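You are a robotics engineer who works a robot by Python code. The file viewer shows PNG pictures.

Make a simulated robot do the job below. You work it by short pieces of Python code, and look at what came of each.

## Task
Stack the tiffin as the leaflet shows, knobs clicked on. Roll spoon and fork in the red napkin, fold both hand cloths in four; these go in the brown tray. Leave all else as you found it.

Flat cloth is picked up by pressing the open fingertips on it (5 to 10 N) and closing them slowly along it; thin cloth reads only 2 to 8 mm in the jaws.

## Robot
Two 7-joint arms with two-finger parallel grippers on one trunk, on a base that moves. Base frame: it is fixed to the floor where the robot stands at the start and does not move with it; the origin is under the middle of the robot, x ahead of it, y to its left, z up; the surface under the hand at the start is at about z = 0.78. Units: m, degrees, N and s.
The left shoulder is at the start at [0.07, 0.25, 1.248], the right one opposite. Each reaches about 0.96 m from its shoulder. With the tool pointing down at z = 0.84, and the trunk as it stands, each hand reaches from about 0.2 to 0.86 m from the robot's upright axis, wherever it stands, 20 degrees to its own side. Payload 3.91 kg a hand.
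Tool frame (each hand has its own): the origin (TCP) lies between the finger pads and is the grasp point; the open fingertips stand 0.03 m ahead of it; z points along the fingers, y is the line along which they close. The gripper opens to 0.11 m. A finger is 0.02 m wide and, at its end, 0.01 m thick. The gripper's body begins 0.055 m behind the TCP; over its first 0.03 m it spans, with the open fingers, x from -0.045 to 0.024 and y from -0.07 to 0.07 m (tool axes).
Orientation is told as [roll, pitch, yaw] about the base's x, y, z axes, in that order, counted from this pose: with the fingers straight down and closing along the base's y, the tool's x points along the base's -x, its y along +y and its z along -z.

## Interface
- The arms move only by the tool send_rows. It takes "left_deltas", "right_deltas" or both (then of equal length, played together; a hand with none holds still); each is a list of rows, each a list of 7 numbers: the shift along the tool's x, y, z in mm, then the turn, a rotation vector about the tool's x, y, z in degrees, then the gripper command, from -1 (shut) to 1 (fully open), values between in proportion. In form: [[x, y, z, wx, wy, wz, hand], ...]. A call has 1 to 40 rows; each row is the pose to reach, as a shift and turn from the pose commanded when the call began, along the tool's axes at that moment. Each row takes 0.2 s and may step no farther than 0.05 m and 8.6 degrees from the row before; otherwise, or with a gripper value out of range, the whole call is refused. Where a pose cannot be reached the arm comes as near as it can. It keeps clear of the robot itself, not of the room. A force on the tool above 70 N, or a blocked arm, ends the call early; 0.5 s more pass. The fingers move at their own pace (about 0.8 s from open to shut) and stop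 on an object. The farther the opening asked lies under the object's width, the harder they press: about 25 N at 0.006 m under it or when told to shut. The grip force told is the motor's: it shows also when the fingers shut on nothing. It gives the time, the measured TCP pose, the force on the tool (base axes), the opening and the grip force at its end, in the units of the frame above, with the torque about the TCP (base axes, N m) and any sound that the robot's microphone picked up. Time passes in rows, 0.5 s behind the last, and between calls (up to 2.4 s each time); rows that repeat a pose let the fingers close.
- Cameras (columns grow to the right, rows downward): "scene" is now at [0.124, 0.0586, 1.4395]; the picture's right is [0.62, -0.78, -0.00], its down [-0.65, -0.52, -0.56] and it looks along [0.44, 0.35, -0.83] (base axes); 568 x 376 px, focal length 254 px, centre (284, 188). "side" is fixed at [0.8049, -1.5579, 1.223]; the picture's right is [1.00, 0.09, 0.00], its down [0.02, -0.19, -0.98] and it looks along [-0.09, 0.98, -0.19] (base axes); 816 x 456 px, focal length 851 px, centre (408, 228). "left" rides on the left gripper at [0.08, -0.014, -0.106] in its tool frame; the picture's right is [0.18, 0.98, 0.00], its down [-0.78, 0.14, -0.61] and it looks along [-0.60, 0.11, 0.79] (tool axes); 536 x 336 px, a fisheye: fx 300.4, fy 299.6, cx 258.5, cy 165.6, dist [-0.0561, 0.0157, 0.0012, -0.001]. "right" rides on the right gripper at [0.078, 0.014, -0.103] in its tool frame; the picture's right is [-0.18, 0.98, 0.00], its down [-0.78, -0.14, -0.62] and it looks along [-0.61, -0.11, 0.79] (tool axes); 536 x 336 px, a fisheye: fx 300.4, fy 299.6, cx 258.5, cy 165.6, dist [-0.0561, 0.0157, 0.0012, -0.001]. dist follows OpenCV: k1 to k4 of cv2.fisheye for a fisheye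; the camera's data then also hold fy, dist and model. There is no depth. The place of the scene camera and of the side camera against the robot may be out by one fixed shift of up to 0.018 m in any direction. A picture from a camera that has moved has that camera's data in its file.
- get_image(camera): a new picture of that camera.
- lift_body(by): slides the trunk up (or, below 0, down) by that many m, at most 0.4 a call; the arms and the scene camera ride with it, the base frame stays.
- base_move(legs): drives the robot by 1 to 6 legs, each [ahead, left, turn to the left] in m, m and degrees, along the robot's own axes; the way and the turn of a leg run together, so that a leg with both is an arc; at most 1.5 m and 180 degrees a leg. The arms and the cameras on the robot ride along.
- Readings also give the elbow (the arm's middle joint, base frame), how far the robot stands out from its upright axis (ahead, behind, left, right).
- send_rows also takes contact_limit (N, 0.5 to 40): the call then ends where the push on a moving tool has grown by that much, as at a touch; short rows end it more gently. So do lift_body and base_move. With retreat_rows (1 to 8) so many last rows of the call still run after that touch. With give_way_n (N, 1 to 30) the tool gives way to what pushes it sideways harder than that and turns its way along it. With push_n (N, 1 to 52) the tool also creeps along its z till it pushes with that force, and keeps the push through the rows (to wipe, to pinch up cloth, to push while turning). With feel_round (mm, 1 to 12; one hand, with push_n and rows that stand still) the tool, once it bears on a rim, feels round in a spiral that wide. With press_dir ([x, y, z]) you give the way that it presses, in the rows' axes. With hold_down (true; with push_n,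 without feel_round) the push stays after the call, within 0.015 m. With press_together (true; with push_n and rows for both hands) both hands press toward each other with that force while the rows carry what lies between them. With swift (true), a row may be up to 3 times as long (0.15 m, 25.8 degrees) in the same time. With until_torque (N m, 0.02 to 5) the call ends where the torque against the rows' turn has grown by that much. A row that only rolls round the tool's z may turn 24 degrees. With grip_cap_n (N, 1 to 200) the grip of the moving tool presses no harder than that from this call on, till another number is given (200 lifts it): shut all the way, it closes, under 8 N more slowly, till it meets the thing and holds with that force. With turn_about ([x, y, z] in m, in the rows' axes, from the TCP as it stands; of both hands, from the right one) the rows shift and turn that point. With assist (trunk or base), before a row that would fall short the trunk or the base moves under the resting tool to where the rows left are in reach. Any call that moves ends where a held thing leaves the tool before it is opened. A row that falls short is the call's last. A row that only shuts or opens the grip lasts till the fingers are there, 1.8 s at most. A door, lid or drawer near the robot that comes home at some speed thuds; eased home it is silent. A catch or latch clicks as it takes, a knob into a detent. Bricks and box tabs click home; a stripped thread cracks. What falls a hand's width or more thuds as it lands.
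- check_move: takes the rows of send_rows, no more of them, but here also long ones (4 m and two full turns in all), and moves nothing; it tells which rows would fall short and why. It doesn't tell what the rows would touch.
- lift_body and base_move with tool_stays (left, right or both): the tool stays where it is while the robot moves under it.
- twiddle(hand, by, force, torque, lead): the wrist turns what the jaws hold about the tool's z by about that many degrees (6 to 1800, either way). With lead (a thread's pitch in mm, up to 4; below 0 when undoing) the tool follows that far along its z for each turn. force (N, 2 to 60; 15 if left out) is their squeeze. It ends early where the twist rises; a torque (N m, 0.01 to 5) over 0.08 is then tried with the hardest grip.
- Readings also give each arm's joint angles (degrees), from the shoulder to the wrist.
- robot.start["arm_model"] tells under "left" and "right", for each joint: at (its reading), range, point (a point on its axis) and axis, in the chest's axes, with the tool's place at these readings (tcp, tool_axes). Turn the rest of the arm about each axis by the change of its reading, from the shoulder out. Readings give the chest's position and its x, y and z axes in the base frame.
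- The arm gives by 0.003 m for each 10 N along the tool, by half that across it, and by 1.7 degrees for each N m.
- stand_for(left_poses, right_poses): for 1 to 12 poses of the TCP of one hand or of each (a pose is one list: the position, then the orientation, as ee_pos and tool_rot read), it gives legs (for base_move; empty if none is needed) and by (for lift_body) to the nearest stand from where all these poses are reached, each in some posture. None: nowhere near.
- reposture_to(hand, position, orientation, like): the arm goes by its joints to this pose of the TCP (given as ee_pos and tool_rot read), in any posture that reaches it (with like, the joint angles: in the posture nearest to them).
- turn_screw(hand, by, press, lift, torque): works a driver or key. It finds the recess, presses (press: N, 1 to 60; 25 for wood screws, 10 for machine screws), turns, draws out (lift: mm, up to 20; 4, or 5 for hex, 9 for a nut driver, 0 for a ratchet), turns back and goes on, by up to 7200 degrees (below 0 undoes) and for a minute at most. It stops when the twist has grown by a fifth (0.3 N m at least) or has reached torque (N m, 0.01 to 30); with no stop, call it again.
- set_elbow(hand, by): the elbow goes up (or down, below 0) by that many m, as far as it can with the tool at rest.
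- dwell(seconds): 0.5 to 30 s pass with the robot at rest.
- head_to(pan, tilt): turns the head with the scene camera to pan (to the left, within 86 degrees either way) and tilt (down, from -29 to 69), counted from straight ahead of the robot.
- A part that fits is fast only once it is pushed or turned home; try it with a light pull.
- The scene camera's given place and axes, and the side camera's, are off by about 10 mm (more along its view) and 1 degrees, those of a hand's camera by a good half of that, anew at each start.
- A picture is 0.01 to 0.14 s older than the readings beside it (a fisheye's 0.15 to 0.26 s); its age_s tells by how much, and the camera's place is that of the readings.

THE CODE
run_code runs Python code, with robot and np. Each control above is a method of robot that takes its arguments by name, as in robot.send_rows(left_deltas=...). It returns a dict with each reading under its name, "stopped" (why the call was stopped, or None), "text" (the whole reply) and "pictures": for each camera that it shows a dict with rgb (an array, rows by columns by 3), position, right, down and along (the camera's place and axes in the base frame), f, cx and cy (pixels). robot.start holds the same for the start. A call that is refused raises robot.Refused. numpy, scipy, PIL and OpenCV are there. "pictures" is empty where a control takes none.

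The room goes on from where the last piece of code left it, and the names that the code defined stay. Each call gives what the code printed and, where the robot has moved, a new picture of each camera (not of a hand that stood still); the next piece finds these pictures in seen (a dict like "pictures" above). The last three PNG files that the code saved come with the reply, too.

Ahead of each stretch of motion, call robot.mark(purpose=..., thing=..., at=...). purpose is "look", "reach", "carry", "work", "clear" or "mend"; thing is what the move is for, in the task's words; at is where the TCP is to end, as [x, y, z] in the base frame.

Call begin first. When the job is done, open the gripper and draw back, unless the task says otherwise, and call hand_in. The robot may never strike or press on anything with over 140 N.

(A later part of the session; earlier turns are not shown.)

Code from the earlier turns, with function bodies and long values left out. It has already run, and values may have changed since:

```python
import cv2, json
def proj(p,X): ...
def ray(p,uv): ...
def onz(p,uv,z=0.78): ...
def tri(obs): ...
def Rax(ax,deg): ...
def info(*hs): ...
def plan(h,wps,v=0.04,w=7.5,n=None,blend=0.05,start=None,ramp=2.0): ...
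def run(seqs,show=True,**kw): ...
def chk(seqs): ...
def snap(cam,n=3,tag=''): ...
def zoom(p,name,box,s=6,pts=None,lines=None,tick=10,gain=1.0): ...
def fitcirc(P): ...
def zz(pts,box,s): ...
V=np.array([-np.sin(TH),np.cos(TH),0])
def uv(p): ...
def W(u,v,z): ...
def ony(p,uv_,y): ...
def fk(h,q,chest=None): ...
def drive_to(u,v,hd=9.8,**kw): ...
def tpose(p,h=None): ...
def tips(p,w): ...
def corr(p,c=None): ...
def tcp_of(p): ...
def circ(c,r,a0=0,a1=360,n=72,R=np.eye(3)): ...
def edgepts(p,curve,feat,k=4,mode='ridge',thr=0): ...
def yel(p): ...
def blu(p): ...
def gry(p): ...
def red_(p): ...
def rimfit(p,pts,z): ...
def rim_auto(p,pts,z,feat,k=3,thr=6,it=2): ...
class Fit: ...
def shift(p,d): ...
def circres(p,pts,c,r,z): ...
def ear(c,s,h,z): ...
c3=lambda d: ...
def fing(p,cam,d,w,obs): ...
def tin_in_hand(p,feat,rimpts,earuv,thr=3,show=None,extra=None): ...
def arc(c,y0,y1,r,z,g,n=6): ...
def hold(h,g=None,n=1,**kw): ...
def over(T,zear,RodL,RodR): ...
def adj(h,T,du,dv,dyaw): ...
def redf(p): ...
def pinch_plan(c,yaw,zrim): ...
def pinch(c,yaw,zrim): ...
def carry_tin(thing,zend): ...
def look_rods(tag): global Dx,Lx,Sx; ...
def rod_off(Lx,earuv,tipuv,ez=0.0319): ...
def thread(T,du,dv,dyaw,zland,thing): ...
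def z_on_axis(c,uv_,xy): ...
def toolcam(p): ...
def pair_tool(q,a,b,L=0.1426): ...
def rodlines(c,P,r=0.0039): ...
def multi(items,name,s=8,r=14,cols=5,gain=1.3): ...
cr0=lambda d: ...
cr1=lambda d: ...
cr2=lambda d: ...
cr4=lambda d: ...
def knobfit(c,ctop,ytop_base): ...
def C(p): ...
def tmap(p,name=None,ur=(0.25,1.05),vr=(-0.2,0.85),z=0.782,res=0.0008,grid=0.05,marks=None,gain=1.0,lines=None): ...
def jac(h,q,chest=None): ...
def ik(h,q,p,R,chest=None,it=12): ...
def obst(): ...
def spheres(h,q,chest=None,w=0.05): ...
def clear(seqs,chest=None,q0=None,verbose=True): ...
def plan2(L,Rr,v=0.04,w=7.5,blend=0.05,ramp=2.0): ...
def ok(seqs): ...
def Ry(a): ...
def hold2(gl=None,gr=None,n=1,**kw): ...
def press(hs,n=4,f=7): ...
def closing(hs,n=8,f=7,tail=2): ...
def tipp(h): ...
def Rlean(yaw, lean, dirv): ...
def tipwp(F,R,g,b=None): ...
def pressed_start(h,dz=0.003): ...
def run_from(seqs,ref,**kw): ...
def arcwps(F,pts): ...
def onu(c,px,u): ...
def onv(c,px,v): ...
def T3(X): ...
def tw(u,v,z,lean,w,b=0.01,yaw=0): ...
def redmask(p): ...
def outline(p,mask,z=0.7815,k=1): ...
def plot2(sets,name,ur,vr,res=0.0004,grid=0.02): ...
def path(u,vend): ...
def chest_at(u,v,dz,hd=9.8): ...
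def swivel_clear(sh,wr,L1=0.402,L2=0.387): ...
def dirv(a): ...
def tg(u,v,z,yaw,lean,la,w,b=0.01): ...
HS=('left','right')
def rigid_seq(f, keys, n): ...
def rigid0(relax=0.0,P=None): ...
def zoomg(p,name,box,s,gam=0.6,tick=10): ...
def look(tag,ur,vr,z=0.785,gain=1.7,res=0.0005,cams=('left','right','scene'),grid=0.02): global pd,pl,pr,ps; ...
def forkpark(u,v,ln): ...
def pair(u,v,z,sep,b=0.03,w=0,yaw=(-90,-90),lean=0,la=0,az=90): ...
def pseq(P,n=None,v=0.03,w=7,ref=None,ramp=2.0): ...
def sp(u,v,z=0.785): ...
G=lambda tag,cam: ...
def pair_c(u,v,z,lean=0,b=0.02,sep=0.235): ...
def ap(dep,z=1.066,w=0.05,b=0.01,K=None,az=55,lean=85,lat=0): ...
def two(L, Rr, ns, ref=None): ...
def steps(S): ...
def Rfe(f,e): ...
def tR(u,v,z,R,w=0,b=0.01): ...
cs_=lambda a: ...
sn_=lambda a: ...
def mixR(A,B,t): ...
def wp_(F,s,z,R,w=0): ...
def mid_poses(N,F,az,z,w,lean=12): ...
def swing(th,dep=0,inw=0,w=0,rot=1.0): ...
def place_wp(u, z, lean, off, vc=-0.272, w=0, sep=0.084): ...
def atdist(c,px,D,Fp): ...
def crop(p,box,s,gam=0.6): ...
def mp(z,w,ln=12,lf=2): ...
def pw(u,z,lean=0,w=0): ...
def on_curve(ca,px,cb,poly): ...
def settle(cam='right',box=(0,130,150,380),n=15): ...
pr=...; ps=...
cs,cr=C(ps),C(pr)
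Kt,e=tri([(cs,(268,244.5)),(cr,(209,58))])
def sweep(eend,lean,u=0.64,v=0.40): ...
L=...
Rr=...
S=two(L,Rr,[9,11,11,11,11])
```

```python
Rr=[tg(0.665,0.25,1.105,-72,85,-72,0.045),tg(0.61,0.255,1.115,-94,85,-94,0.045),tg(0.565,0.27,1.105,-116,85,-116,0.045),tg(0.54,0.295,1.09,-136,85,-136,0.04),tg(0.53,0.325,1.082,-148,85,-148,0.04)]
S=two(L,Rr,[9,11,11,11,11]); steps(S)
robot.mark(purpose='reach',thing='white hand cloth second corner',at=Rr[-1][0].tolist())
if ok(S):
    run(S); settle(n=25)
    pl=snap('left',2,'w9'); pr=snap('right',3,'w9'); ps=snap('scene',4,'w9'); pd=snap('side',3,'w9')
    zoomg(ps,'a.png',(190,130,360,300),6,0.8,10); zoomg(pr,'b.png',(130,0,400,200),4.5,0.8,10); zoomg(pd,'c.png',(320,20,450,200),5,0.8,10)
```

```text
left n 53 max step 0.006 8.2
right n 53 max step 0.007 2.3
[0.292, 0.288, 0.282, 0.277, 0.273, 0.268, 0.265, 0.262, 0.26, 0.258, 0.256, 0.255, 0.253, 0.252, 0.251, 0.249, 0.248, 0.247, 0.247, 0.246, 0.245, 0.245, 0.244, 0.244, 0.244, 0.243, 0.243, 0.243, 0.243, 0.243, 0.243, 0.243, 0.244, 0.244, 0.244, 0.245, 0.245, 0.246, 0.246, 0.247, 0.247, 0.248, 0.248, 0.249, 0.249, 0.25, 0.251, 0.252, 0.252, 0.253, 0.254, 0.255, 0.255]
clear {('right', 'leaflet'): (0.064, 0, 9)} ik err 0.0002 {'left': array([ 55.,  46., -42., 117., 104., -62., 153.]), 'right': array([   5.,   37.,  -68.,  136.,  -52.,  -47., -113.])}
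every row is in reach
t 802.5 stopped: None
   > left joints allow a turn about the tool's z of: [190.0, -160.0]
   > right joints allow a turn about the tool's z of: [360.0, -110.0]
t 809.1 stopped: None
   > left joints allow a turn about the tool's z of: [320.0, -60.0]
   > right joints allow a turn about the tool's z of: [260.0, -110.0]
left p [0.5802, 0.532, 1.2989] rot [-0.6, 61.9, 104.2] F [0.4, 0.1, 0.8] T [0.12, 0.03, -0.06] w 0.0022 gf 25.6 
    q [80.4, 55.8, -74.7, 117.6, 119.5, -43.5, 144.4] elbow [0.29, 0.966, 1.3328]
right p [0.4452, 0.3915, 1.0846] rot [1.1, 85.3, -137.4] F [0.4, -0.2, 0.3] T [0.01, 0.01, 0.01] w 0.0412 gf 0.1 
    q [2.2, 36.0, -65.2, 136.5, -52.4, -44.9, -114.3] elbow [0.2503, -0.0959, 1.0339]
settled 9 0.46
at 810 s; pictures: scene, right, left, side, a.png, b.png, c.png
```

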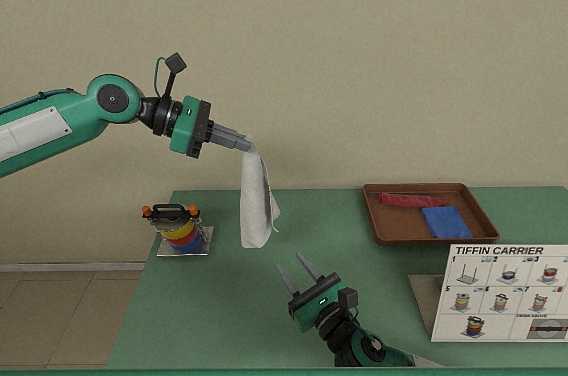

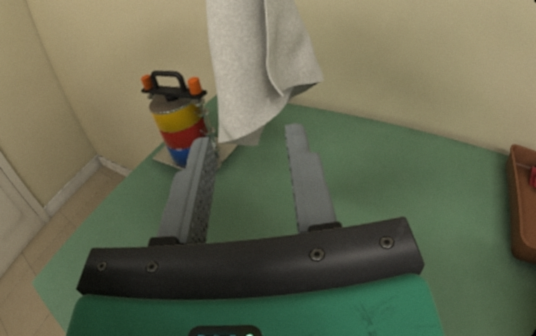

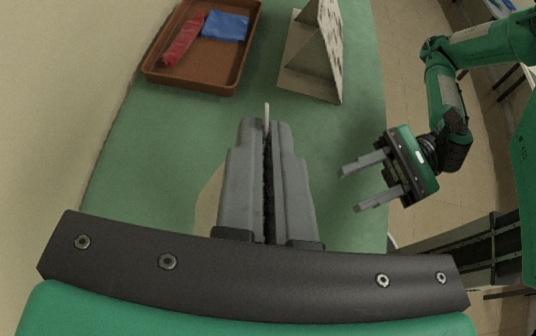

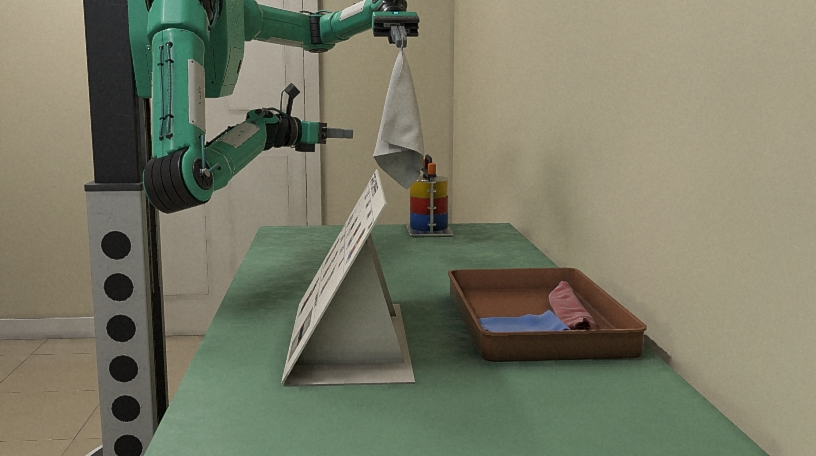

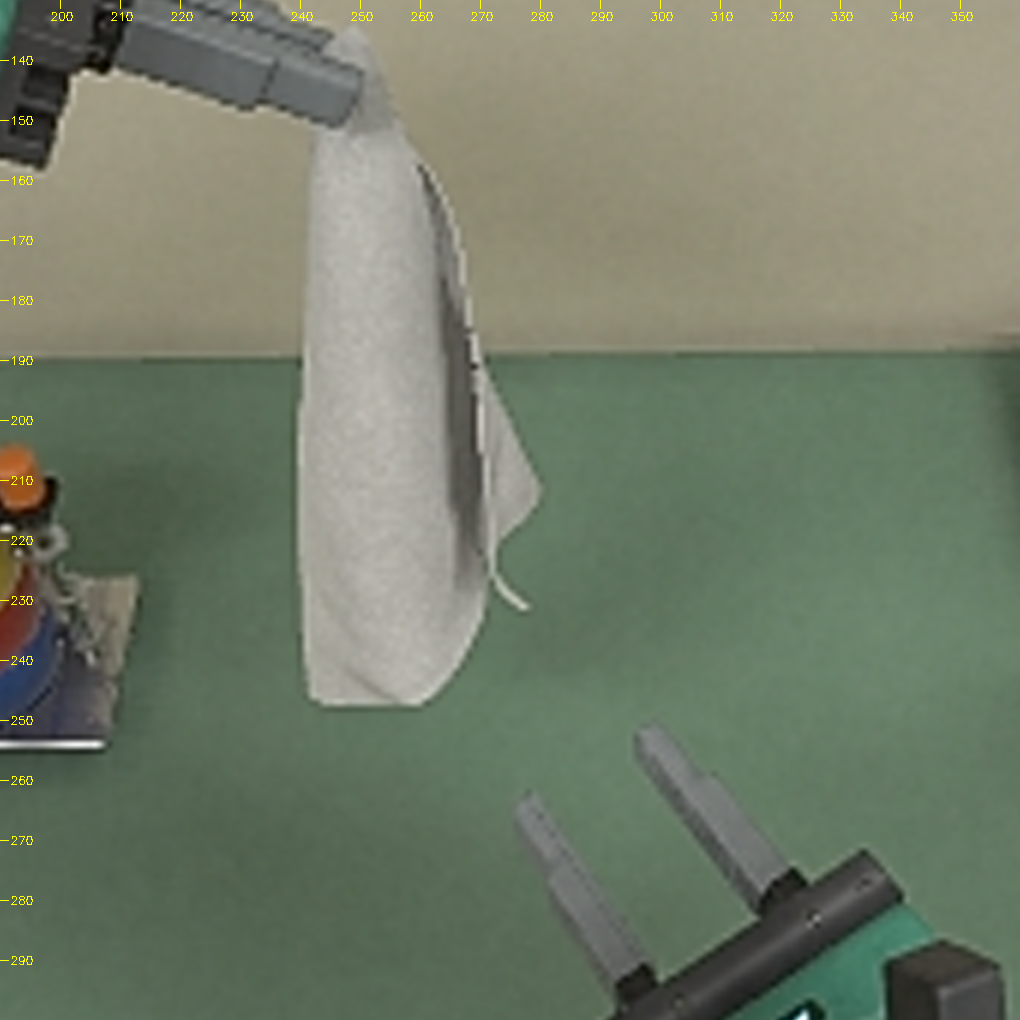

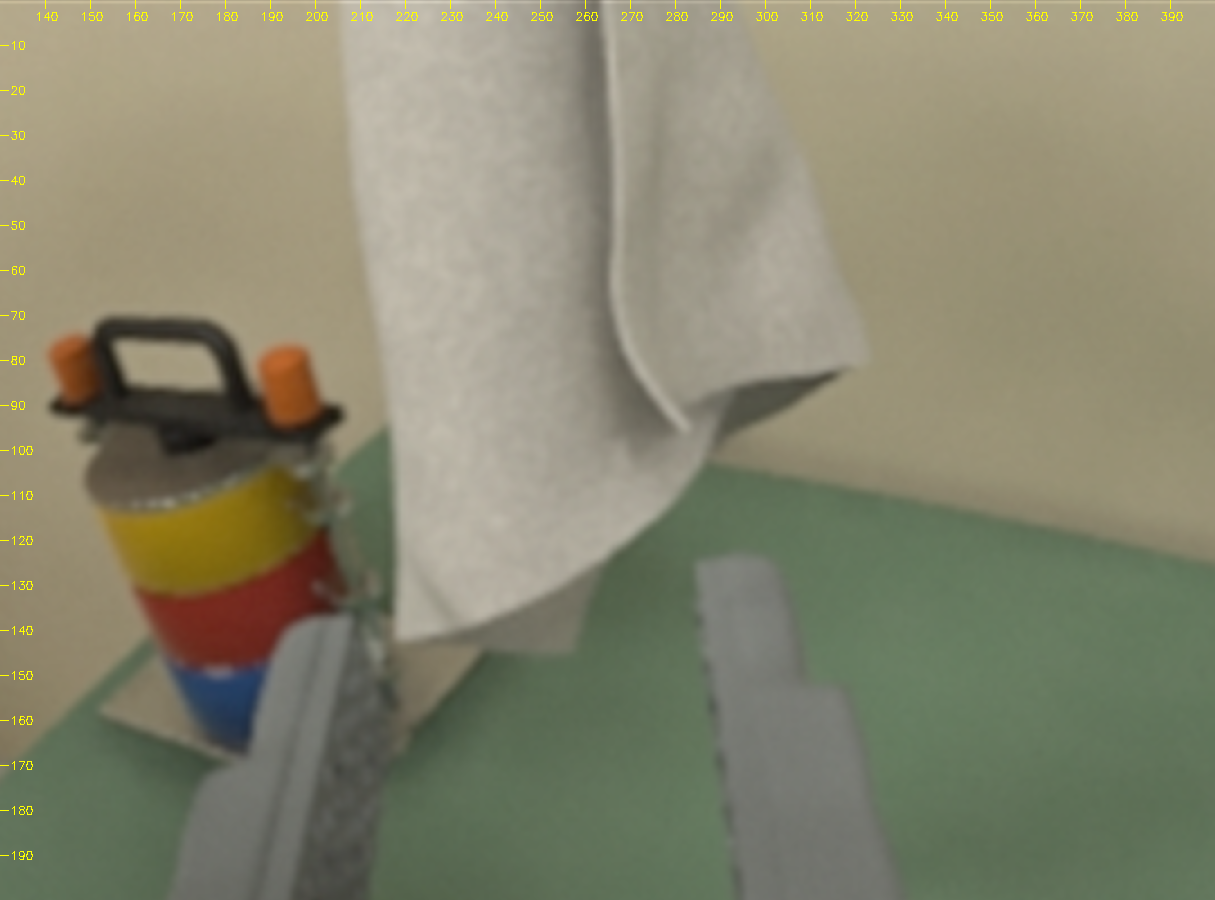

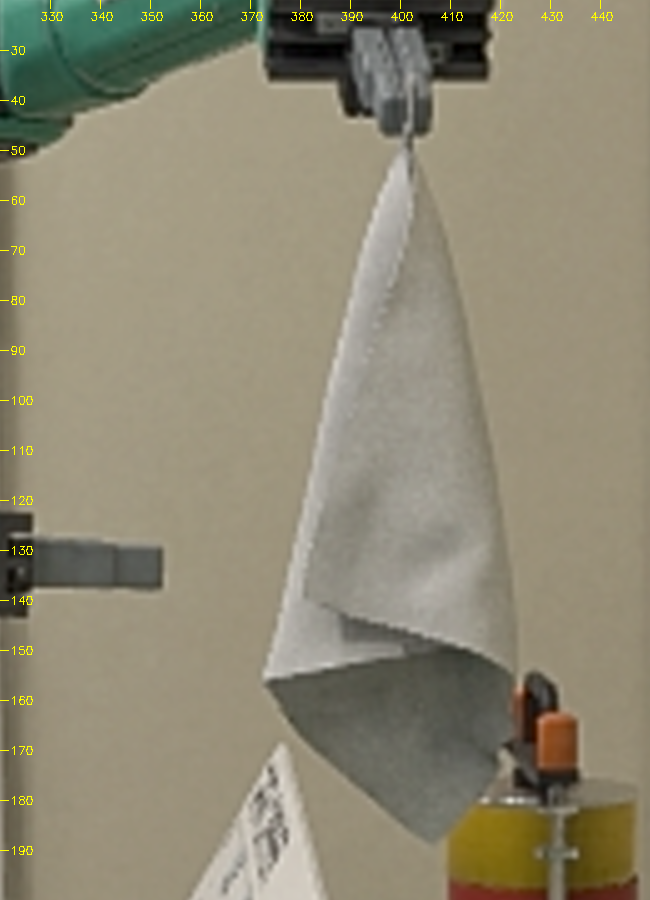

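```python
cs,cr,cd=C(ps),C(pr),C(pd)
Kt,e=tri([(cs,(278,231.5)),(cr,(283,96)),(cd,(381,139))]); print('tip',T3(Kt),e,np.linalg.norm(Kt-tipp('left')),T3(tipp('left')),T3(tipp('right')))
K2,e=tri([(cd,(381,139)),(cr,(283,96))]); print('side+right',T3(K2),e)
K3,e=tri([(cs,(278,231.5)),(cr,(283,96))]); print('scene+right',T3(K3),e)
print('right tips in side',proj(cd,tipp('right')),'in scene',proj(cs,tipp('right')))
edge_side=[(381,139),(382,130),(385,115),(389,100)]
def on_curve2(ca,px,cb,poly,t0=0.1,t1=0.6):
    d=ray(ca,px); o=np.asarray(ca['position']); ts=np.linspace(t0,t1,2500); X=o+ts[:,None]*d; q=proj(cb,X)
    P=np.array(poly,float); PP=np.vstack([np.linspace(P[i],P[i+1],60) for i in range(len(P)-1)])
    D=np.linalg.norm(q[:,None]-PP[None],axis=2).min(1); i=D.argmin(); return T3(X[i]),round(float(D[i]),2)
for px in [(275,87),(268,77),(266,62),(267,40)]: print('upright edge',px,on_curve2(cr,px,cd,edge_side))
hem_side=[(381,139),(390,143),(400,146.5),(412,150),(422,154)]
for px in [(285,88.5),(295,85),(310,83),(322,80)]: print('hem',px,on_curve2(cr,px,cd,hem_side))
in_side=[(373,156),(385,154),(398,151.5),(410,150)]
for px in [(220,142),(235,139),(255,129),(272,117),(285,104),(291,92)]: print('inner hem',px,on_curve2(cr,px,cd,in_side))
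zoomg(ps,'a.png',(235,125,285,175),16,0.9,5); zoomg(pl,'b.png',(230,90,310,170),10,0.9,5)
```

```text
tip [0.6107 0.3475 1.0644] [array([ 0.6, -0.6]), array([-1.8, -1.4]), array([-0.5,  0.9])] 0.232671960117343 [0.6646 0.3991 1.2848] [0.5308 0.3257 1.0821]
side+right [0.6109 0.3457 1.0651] [array([-0.4,  0.6]), array([ 0.2, -2. ])]
scene+right [0.6123 0.3482 1.0612] [array([ 0.3, -0.4]), array([-1.2,  0.9])]
right tips in side [346.382  133.2896] in scene [288.2886 257.5667]
upright edge (275, 87) (array([0.6128, 0.3535, 1.0696]), 0.06)
upright edge (268, 77) (array([0.614 , 0.3594, 1.0778]), 0.03)
upright edge (266, 62) (array([0.6159, 0.36  , 1.0908]), 0.05)
upright edge (267, 40) (array([0.6197, 0.3579, 1.109 ]), 0.07)
hem (285, 88.5) (array([0.6349, 0.3572, 1.0555]), 0.03)
hem (295, 85) (array([0.6566, 0.3581, 1.0476]), 0.02)
hem (310, 83) (array([0.6708, 0.3484, 1.0439]), 0.03)
hem (322, 80) (array([0.695 , 0.345 , 1.0358]), 0.01)
inner hem (220, 142) (array([0.589 , 0.4105, 1.0145]), 3.44)
inner hem (235, 139) (array([0.5923, 0.3931, 1.02  ]), 1.2)
inner hem (255, 129) (array([0.6056, 0.3778, 1.0255]), 0.08)
inner hem (272, 117) (array([0.6232, 0.3688, 1.0292]), 0.03)
inner hem (285, 104) (array([0.6423, 0.364 , 1.033 ]), 0.06)
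inner hem (291, 92) (array([0.6614, 0.3662, 1.0357]), 0.03)
at 810 s; pictures: a.png, b.png
```

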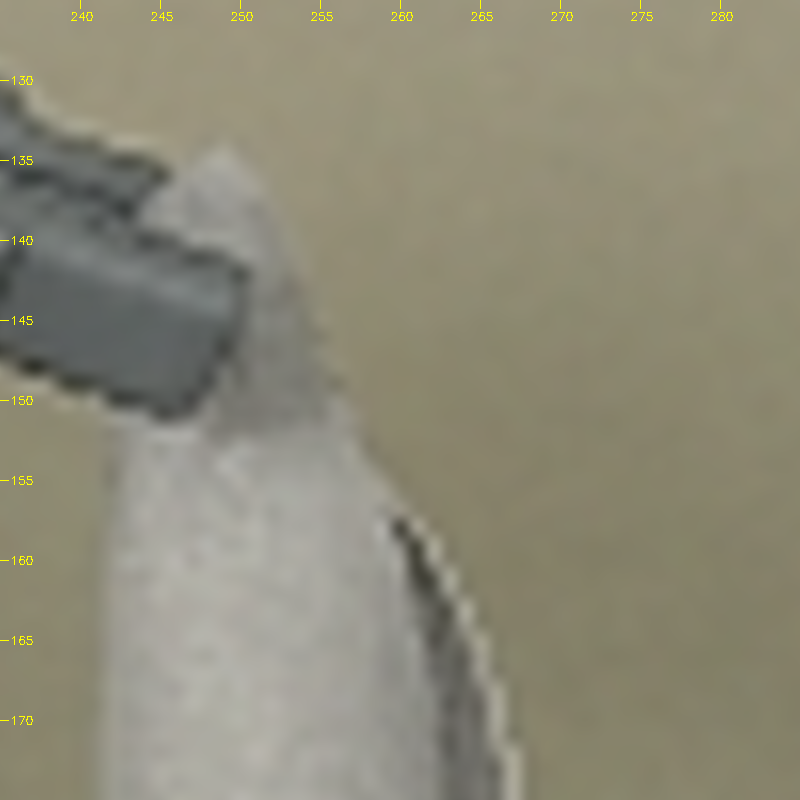

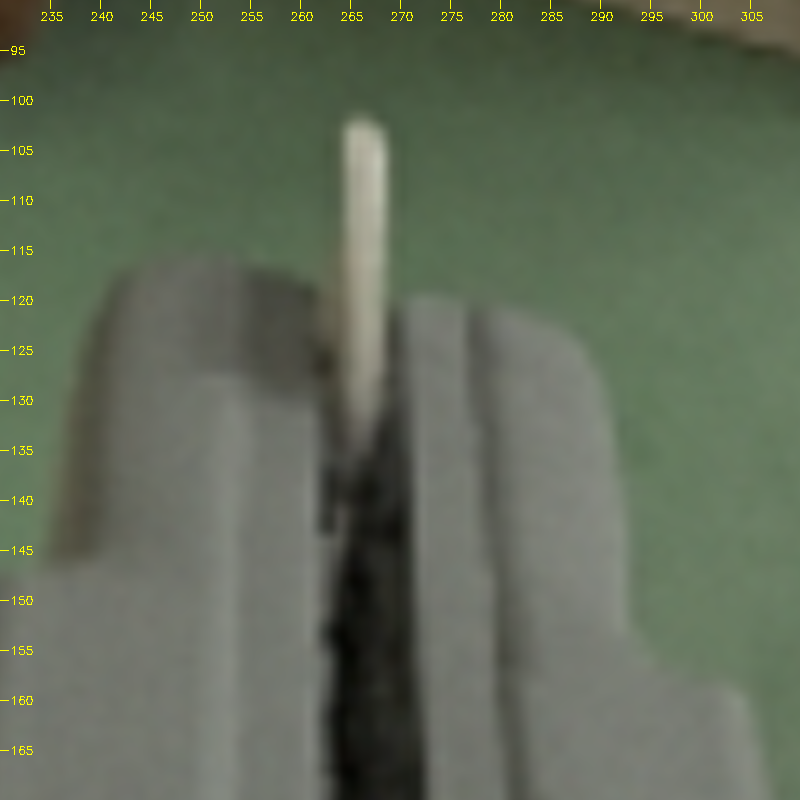

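```python
K=W(0.612,0.3505,1.064)
Rr=[ap(-0.04,z=1.078,w=0.028,K=K,az=18,lat=0.0,b=0.02),ap(0.021,z=1.0745,w=0.027,K=K,az=14,lat=0.0005)]
S={'right':plan('right',Rr,v=0.018)}; steps(S)
robot.mark(purpose='reach',thing='white hand cloth second corner',at=Rr[-1][0].tolist())
if ok(S):
    run(S); info('left')
    pr=snap('right',2,'w10'); ps=snap('scene',3,'w10'); pd=snap('side',3,'w10')
    zoomg(ps,'a.png',(230,190,320,280),10,0.9,10); zoomg(pr,'b.png',(160,40,370,220),5,0.9,10); zoomg(pd,'c.png',(340,100,430,180),10,0.9,10)
```

```text
right n 8 max step 0.018 5.1
clear {} ik err 0.0002 {'right': array([   8.,   17.,  -60.,  122.,  -54.,  -57., -118.])}
every row is in reach
t 812.0 stopped: None
   > right joints allow a turn about the tool's z of: [130.0, -140.0]
right p [0.535, 0.4459, 1.076] rot [3.4, 84.9, -152.6] F [0.4, 0.0, 0.5] T [0.0, 0.04, -0.04] w 0.0284 gf 0.1 
    q [7.3, 17.5, -60.3, 122.4, -53.8, -56.8, -118.0] elbow [0.268, 0.025, 0.9861]
left p [0.5801, 0.5324, 1.2991] rot [-0.6, 62.0, 104.2] F [0.2, 0.2, 0.5] T [0.08, 0.01, -0.05] w 0.0022 gf 25.1 
    q [80.4, 55.8, -74.7, 117.7, 119.4, -43.5, 144.5] elbow [0.29, 0.966, 1.3328]
at 812 s; pictures: scene, right, side, a.png, b.png, c.png
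```

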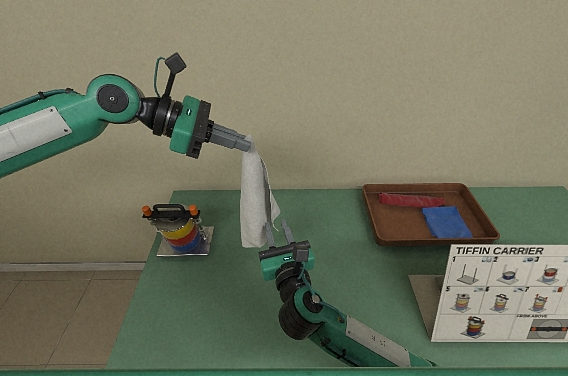

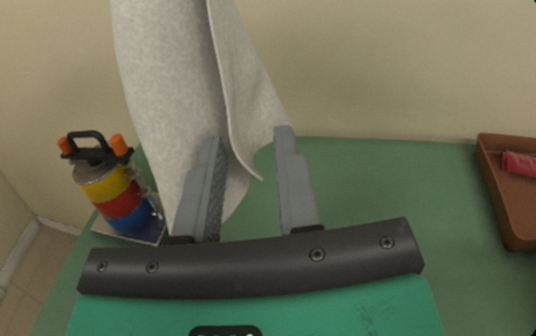

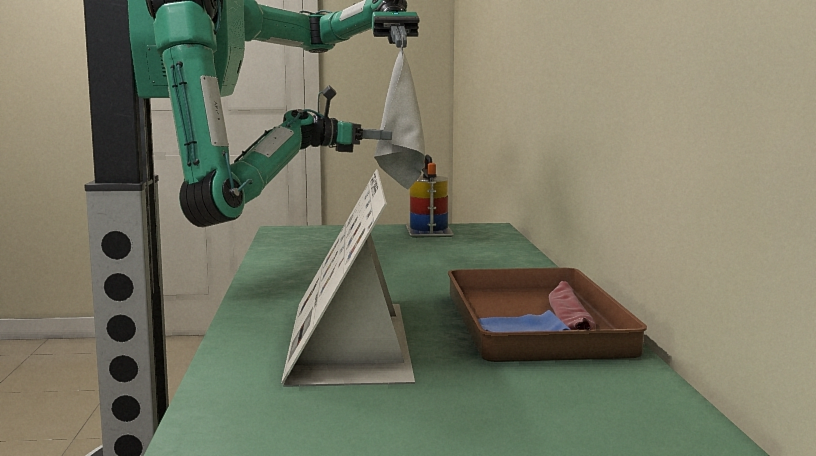

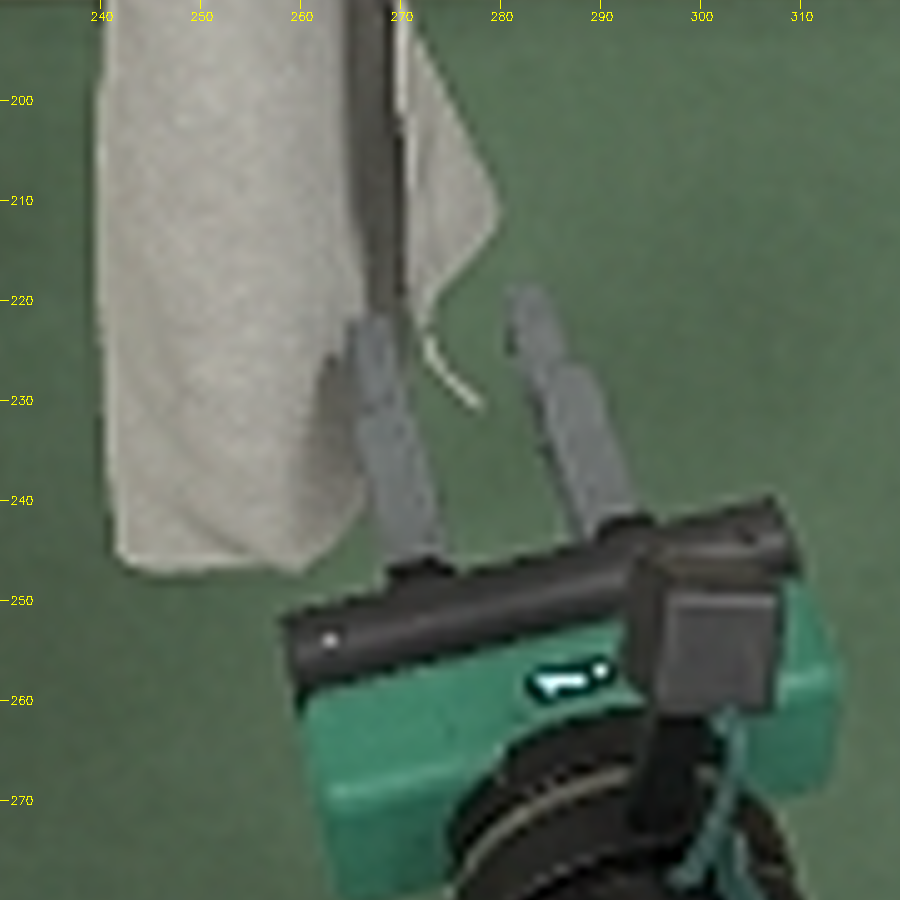

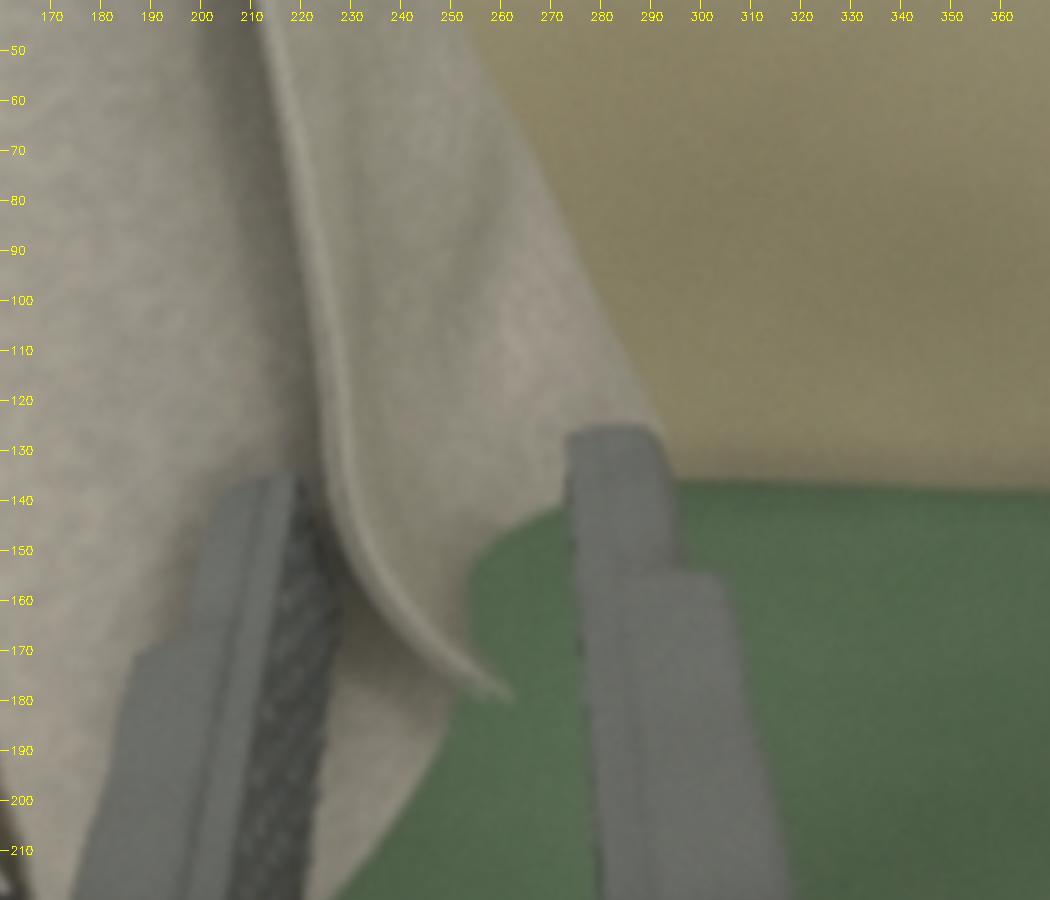

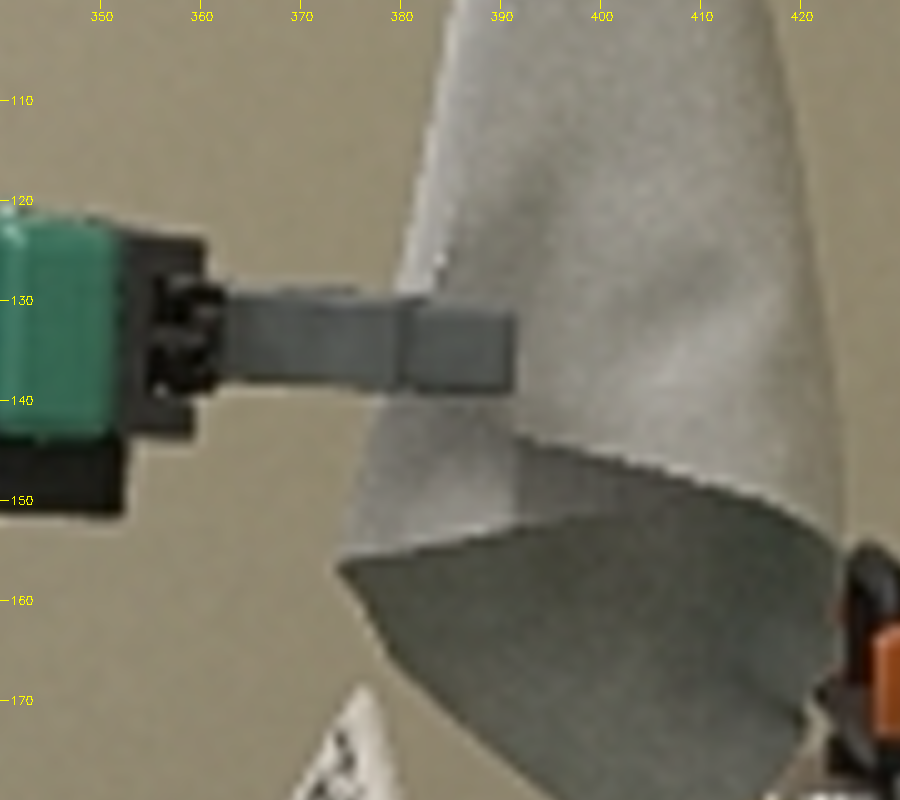

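```python
w2=ap(0.022,z=1.0745,w=0,K=K,az=14,lat=0.002)
robot.mark(purpose='work',thing='white hand cloth second corner',at=w2[0].tolist())
run({'right':[w2[:3]]*4},grip_cap_n=22)
print(np.linalg.norm(tipp('left')-tipp('right')))
RLw=Rlean(-45,42,dirv(0)); RRw=Rax(V,18)@Rlean(-90,16,dirv(-90))
print(np.round(T3(RLw[:,2]),2),np.round(T3(-RLw[:,0]),2),np.round(T3(RRw[:,2]),2))
L=[tg(0.635,0.43,1.235,68,58,75,0),tg(0.595,0.445,1.19,30,50,48,0),tg(0.54,0.445,1.13,-12,44,18,0),tR(0.48,0.44,1.08,RLw)]
Rr=[tg(0.59,0.325,1.085,-132,85,-132,0),tg(0.565,0.285,1.10,-88,82,-88,0),tg(0.53,0.245,1.09,-84,50,-75,0),tR(0.48,0.23,1.08,RRw)]
S=two(L,Rr,[6,7,7,7]); steps(S); print(ok(S))
for i in (5,12,19,26):
    _,Q=clear({h:S[h][:i+1] for h in HS},verbose=False); print(i,np.round(Q['left']),np.round(Q['right']))
keys=[(0.492,1.04),(0.605,1.01),(0.675,0.965),(0.735,0.905)]
ref={h:S[h][-1] for h in HS}
S2=two([tR(u,0.44,z,RLw) for u,z in keys],[tR(u,0.215,z,RRw) for u,z in keys],[3,6,4,5],ref=ref)
clear(S2,q0=Q)
```

```text
t 813.4 stopped: None
   > right joints allow a turn about the tool's z of: [130.0, -140.0]
right p [0.5355, 0.4493, 1.0775] rot [-0.8, 84.8, -157.2] F [0.6, -0.3, 0.2] T [0.03, -0.01, 0.0] w 0.0018 gf 24.9 
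    q [7.4, 16.7, -60.3, 122.2, -53.8, -57.3, -118.2] elbow [0.2681, 0.0309, 0.984]
0.2163829622348576
[-0.67  0.   -0.74] [ 0.53 -0.71 -0.47] [-0.3   0.28 -0.91]
left n 27 max step 0.013 6.5
right n 27 max step 0.012 7.9
[0.214, 0.209, 0.203, 0.198, 0.194, 0.19, 0.187, 0.185, 0.184, 0.183, 0.183, 0.184, 0.186, 0.188, 0.191, 0.194, 0.197, 0.2, 0.203, 0.205, 0.207, 0.208, 0.21, 0.21, 0.21, 0.21, 0.21]
clear {'arms': (0.099, 26, (20, 17))} ik err 0.0002 {'left': array([  65.,   35.,  -80.,  113.,  111., -102.,   37.]), 'right': array([ 107.,   39., -125.,  131.,  -73.,   49.,  -12.])}
every row is in reach
True
5 [ 73.  55. -71. 111. 130. -61. 116.] [  16.   42.  -63.  130.  -32.  -29. -115.]
12 [ 73.  47. -73. 106. 128. -84.  87.] [  51.   57.  -83.  118.  -24.   29. -102.]
19 [ 70.  39. -77. 108. 119. -98.  57.] [  91.   56. -114.  126.  -60.   37.  -51.]
26 [  65.   35.  -80.  113.  111. -102.   37.] [ 107.   39. -125.  131.  -73.   49.  -12.]
clear {} ik err 0.0002 {'left': array([  65.,    5.,  -87.,   34.,   96., -107.,  -15.]), 'right': array([  82.,   24., -119.,   71.,  -59.,   60.,  -54.])}
at 814 s; pictures: scene, right, side
```

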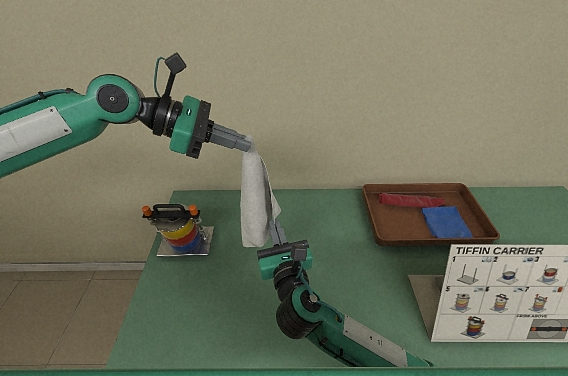

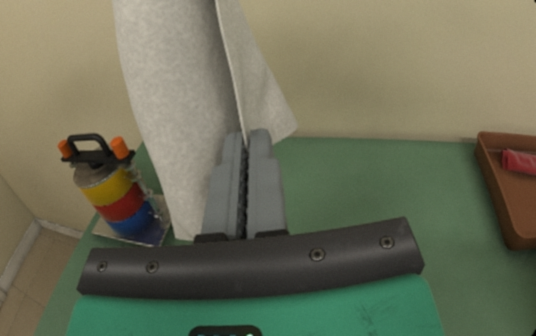

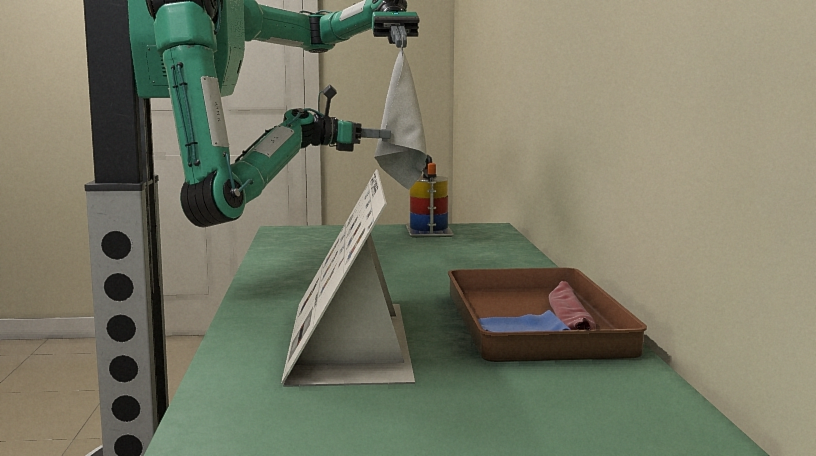

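```python
RLw=Rlean(-45,48,dirv(0))
L=[tg(0.635,0.43,1.235,68,59,75,0),tg(0.595,0.445,1.19,30,53,48,0),tg(0.54,0.445,1.13,-12,49,18,0),tR(0.475,0.44,1.08,RLw)]
Rr=[tg(0.59,0.325,1.085,-132,85,-132,0),tg(0.565,0.285,1.10,-88,82,-88,0),tg(0.53,0.245,1.09,-84,50,-75,0),tR(0.475,0.228,1.08,RRw)]
S=two(L,Rr,[6,7,7,7]); steps(S)
robot.mark(purpose='carry',thing='white hand cloth',at=Rr[-1][0].tolist())
if ok(S):
    run(S); settle('scene',(220,330,200,380),n=20)
    pl=snap('left',2,'w11'); pr=snap('right',2,'w11'); ps=snap('scene',4,'w11'); pd=snap('side',3,'w11')
    zoomg(ps,'a.png',(190,210,390,360),5.5,0.8,10); zoomg(pd,'b.png',(260,80,390,280),5,0.8,10)
```

```text
left n 27 max step 0.013 6.4
right n 27 max step 0.012 7.9
[0.214, 0.209, 0.203, 0.198, 0.194, 0.19, 0.187, 0.185, 0.184, 0.183, 0.183, 0.184, 0.186, 0.188, 0.191, 0.194, 0.197, 0.2, 0.203, 0.205, 0.207, 0.209, 0.211, 0.212, 0.212, 0.212, 0.212]
clear {} ik err 0.0002 {'left': array([  63.,   34.,  -79.,  111.,  115., -104.,   36.]), 'right': array([ 107.,   40., -126.,  132.,  -73.,   49.,  -11.])}
every row is in reach
t 820.0 stopped: None
   > left joints allow a turn about the tool's z of: [210.0, -170.0]
   > right joints allow a turn about the tool's z of: [200.0, -160.0]
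left p [0.4155, 0.5184, 1.1009] rot [-38.2, 32.1, -46.5] F [1.2, 0.3, 0.8] T [-0.01, 0.01, 0.04] w 0.0024 gf 25.1 
    q [66.1, 34.6, -82.9, 111.2, 116.5, -101.5, 35.8] elbow [0.3811, 0.871, 1.2319]
right p [0.4392, 0.2979, 1.1064] rot [-18.7, 15.6, -85.3] F [0.5, 0.0, -0.2] T [0.06, 0.04, 0.02] w 0.0018 gf 24.7 
    q [98.5, 44.2, -115.8, 132.7, -78.0, 56.5, -8.5] elbow [0.5301, -0.0952, 1.4029]
settled 19 0.9
at 821 s; pictures: scene, right, left, side, a.png, b.png
```

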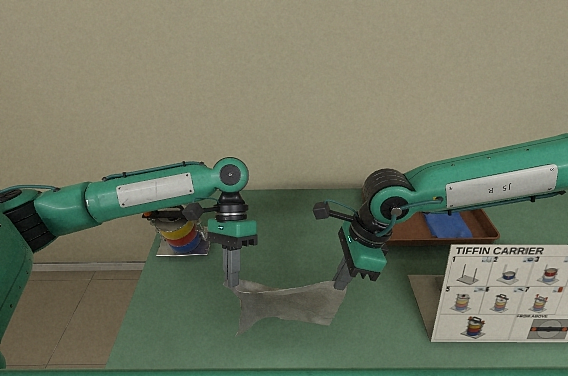

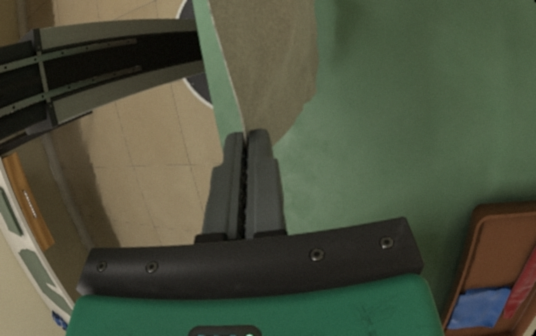

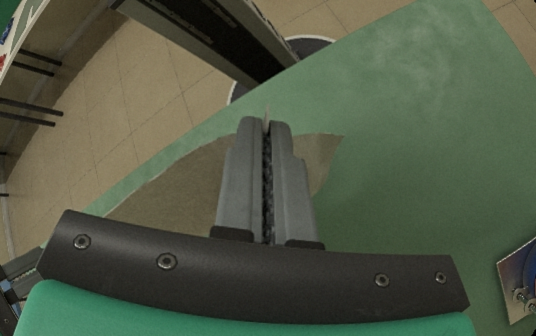

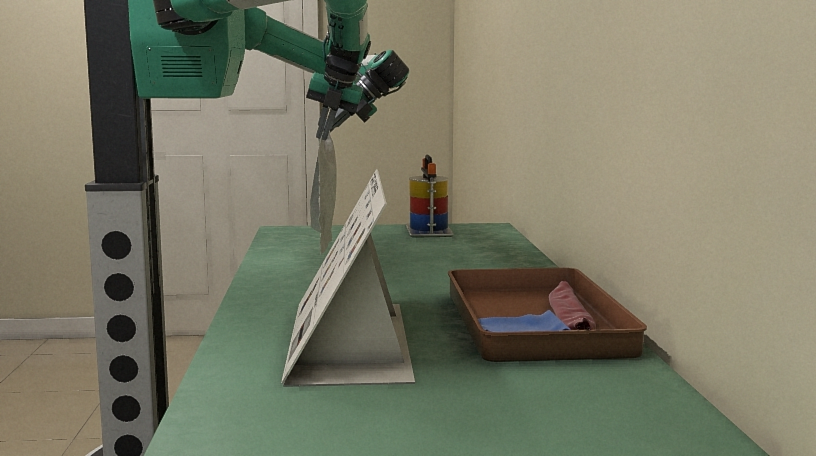

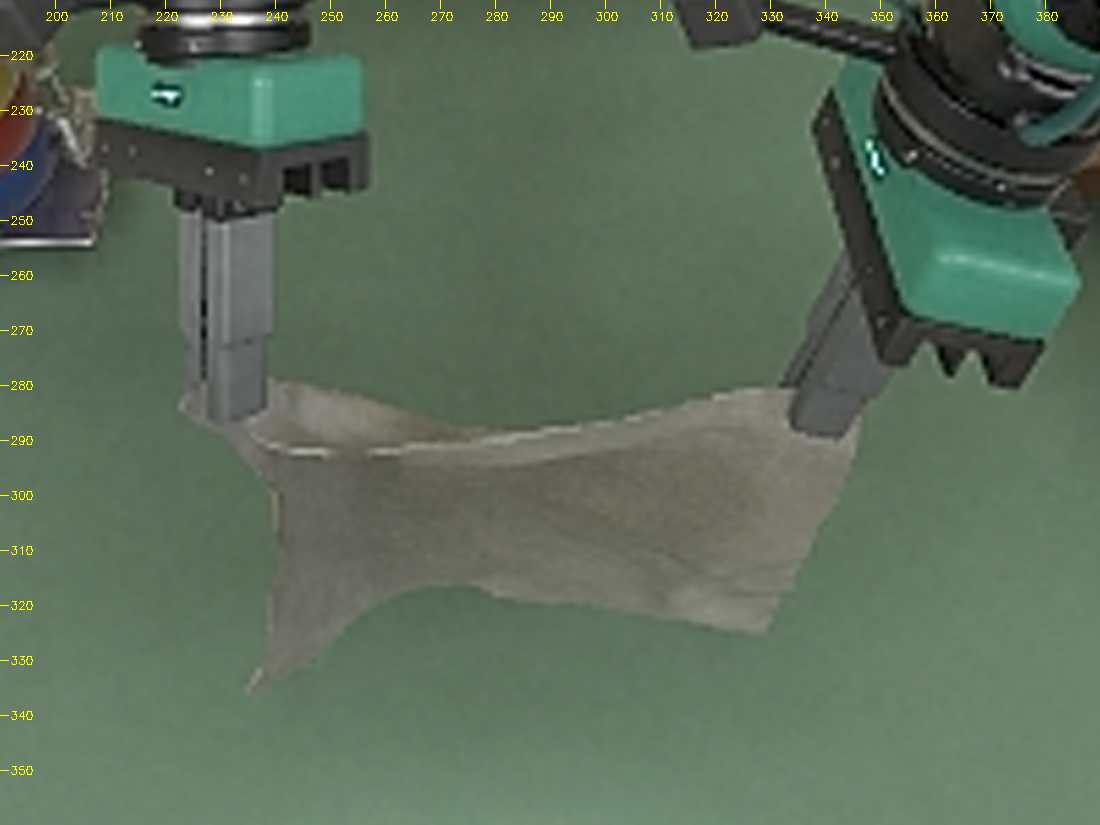

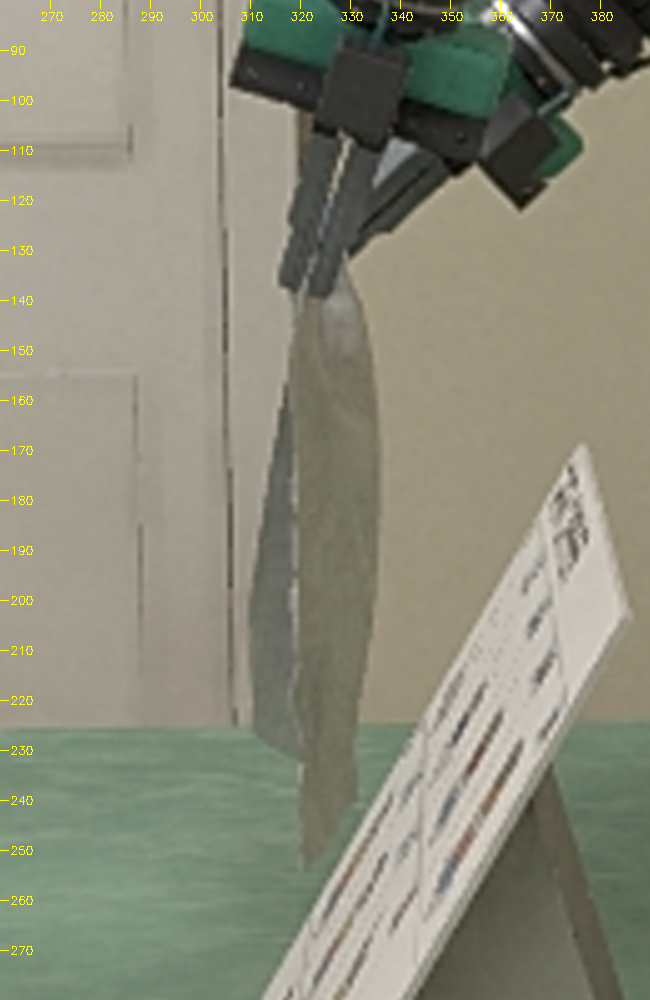

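```python
robot.mark(purpose='work',thing='white hand cloth',at=tR(0.475,0.216,1.08,RRw)[0].tolist())
S={'right':plan('right',[tR(0.475,0.215,1.08,RRw)],n=3)}
run(S,contact_limit=2.0); print(np.linalg.norm(tipp('left')-tipp('right'))); info('left')
ps=snap('scene',4,'w12'); pd=snap('side',3,'w12'); pr=snap('right',2,'w12'); pl=snap('left',2,'w12')
zoomg(ps,'a.png',(190,250,390,360),5.5,0.8,10); zoomg(pd,'b.png',(280,110,370,270),6,0.8,10)
```

```text
t 822.0 stopped: stopped in row 3 (right hand): the force on the tool changed by as much as was asked; the commanded pose now lies on the row's line, as far along as the tool got
   > right joints allow a turn about the tool's z of: [200.0, -160.0]
   > stopped in row 3 (right hand): the force on the tool changed by as much as was asked; the commanded pose now lies on the row's line, as far along as the tool got
right p [0.4414, 0.289, 1.1069] rot [-18.6, 15.2, -85.2] F [0.0, 1.4, -0.1] T [0.08, 0.01, 0.0] w 0.0018 gf 25.3 
    q [98.7, 45.6, -116.0, 133.0, -77.9, 57.4, -9.5] elbow [0.525, -0.103, 1.403]
0.221217360005817
left p [0.4159, 0.5174, 1.1012] rot [-38.3, 32.0, -46.5] F [1.2, -1.5, 0.9] T [-0.01, -0.03, 0.06] w 0.0024 gf 24.1 
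    q [66.1, 34.5, -82.8, 111.2, 116.6, -101.4, 35.9] elbow [0.382, 0.8701, 1.231]
at 823 s; pictures: scene, right, side, a.png, b.png
```

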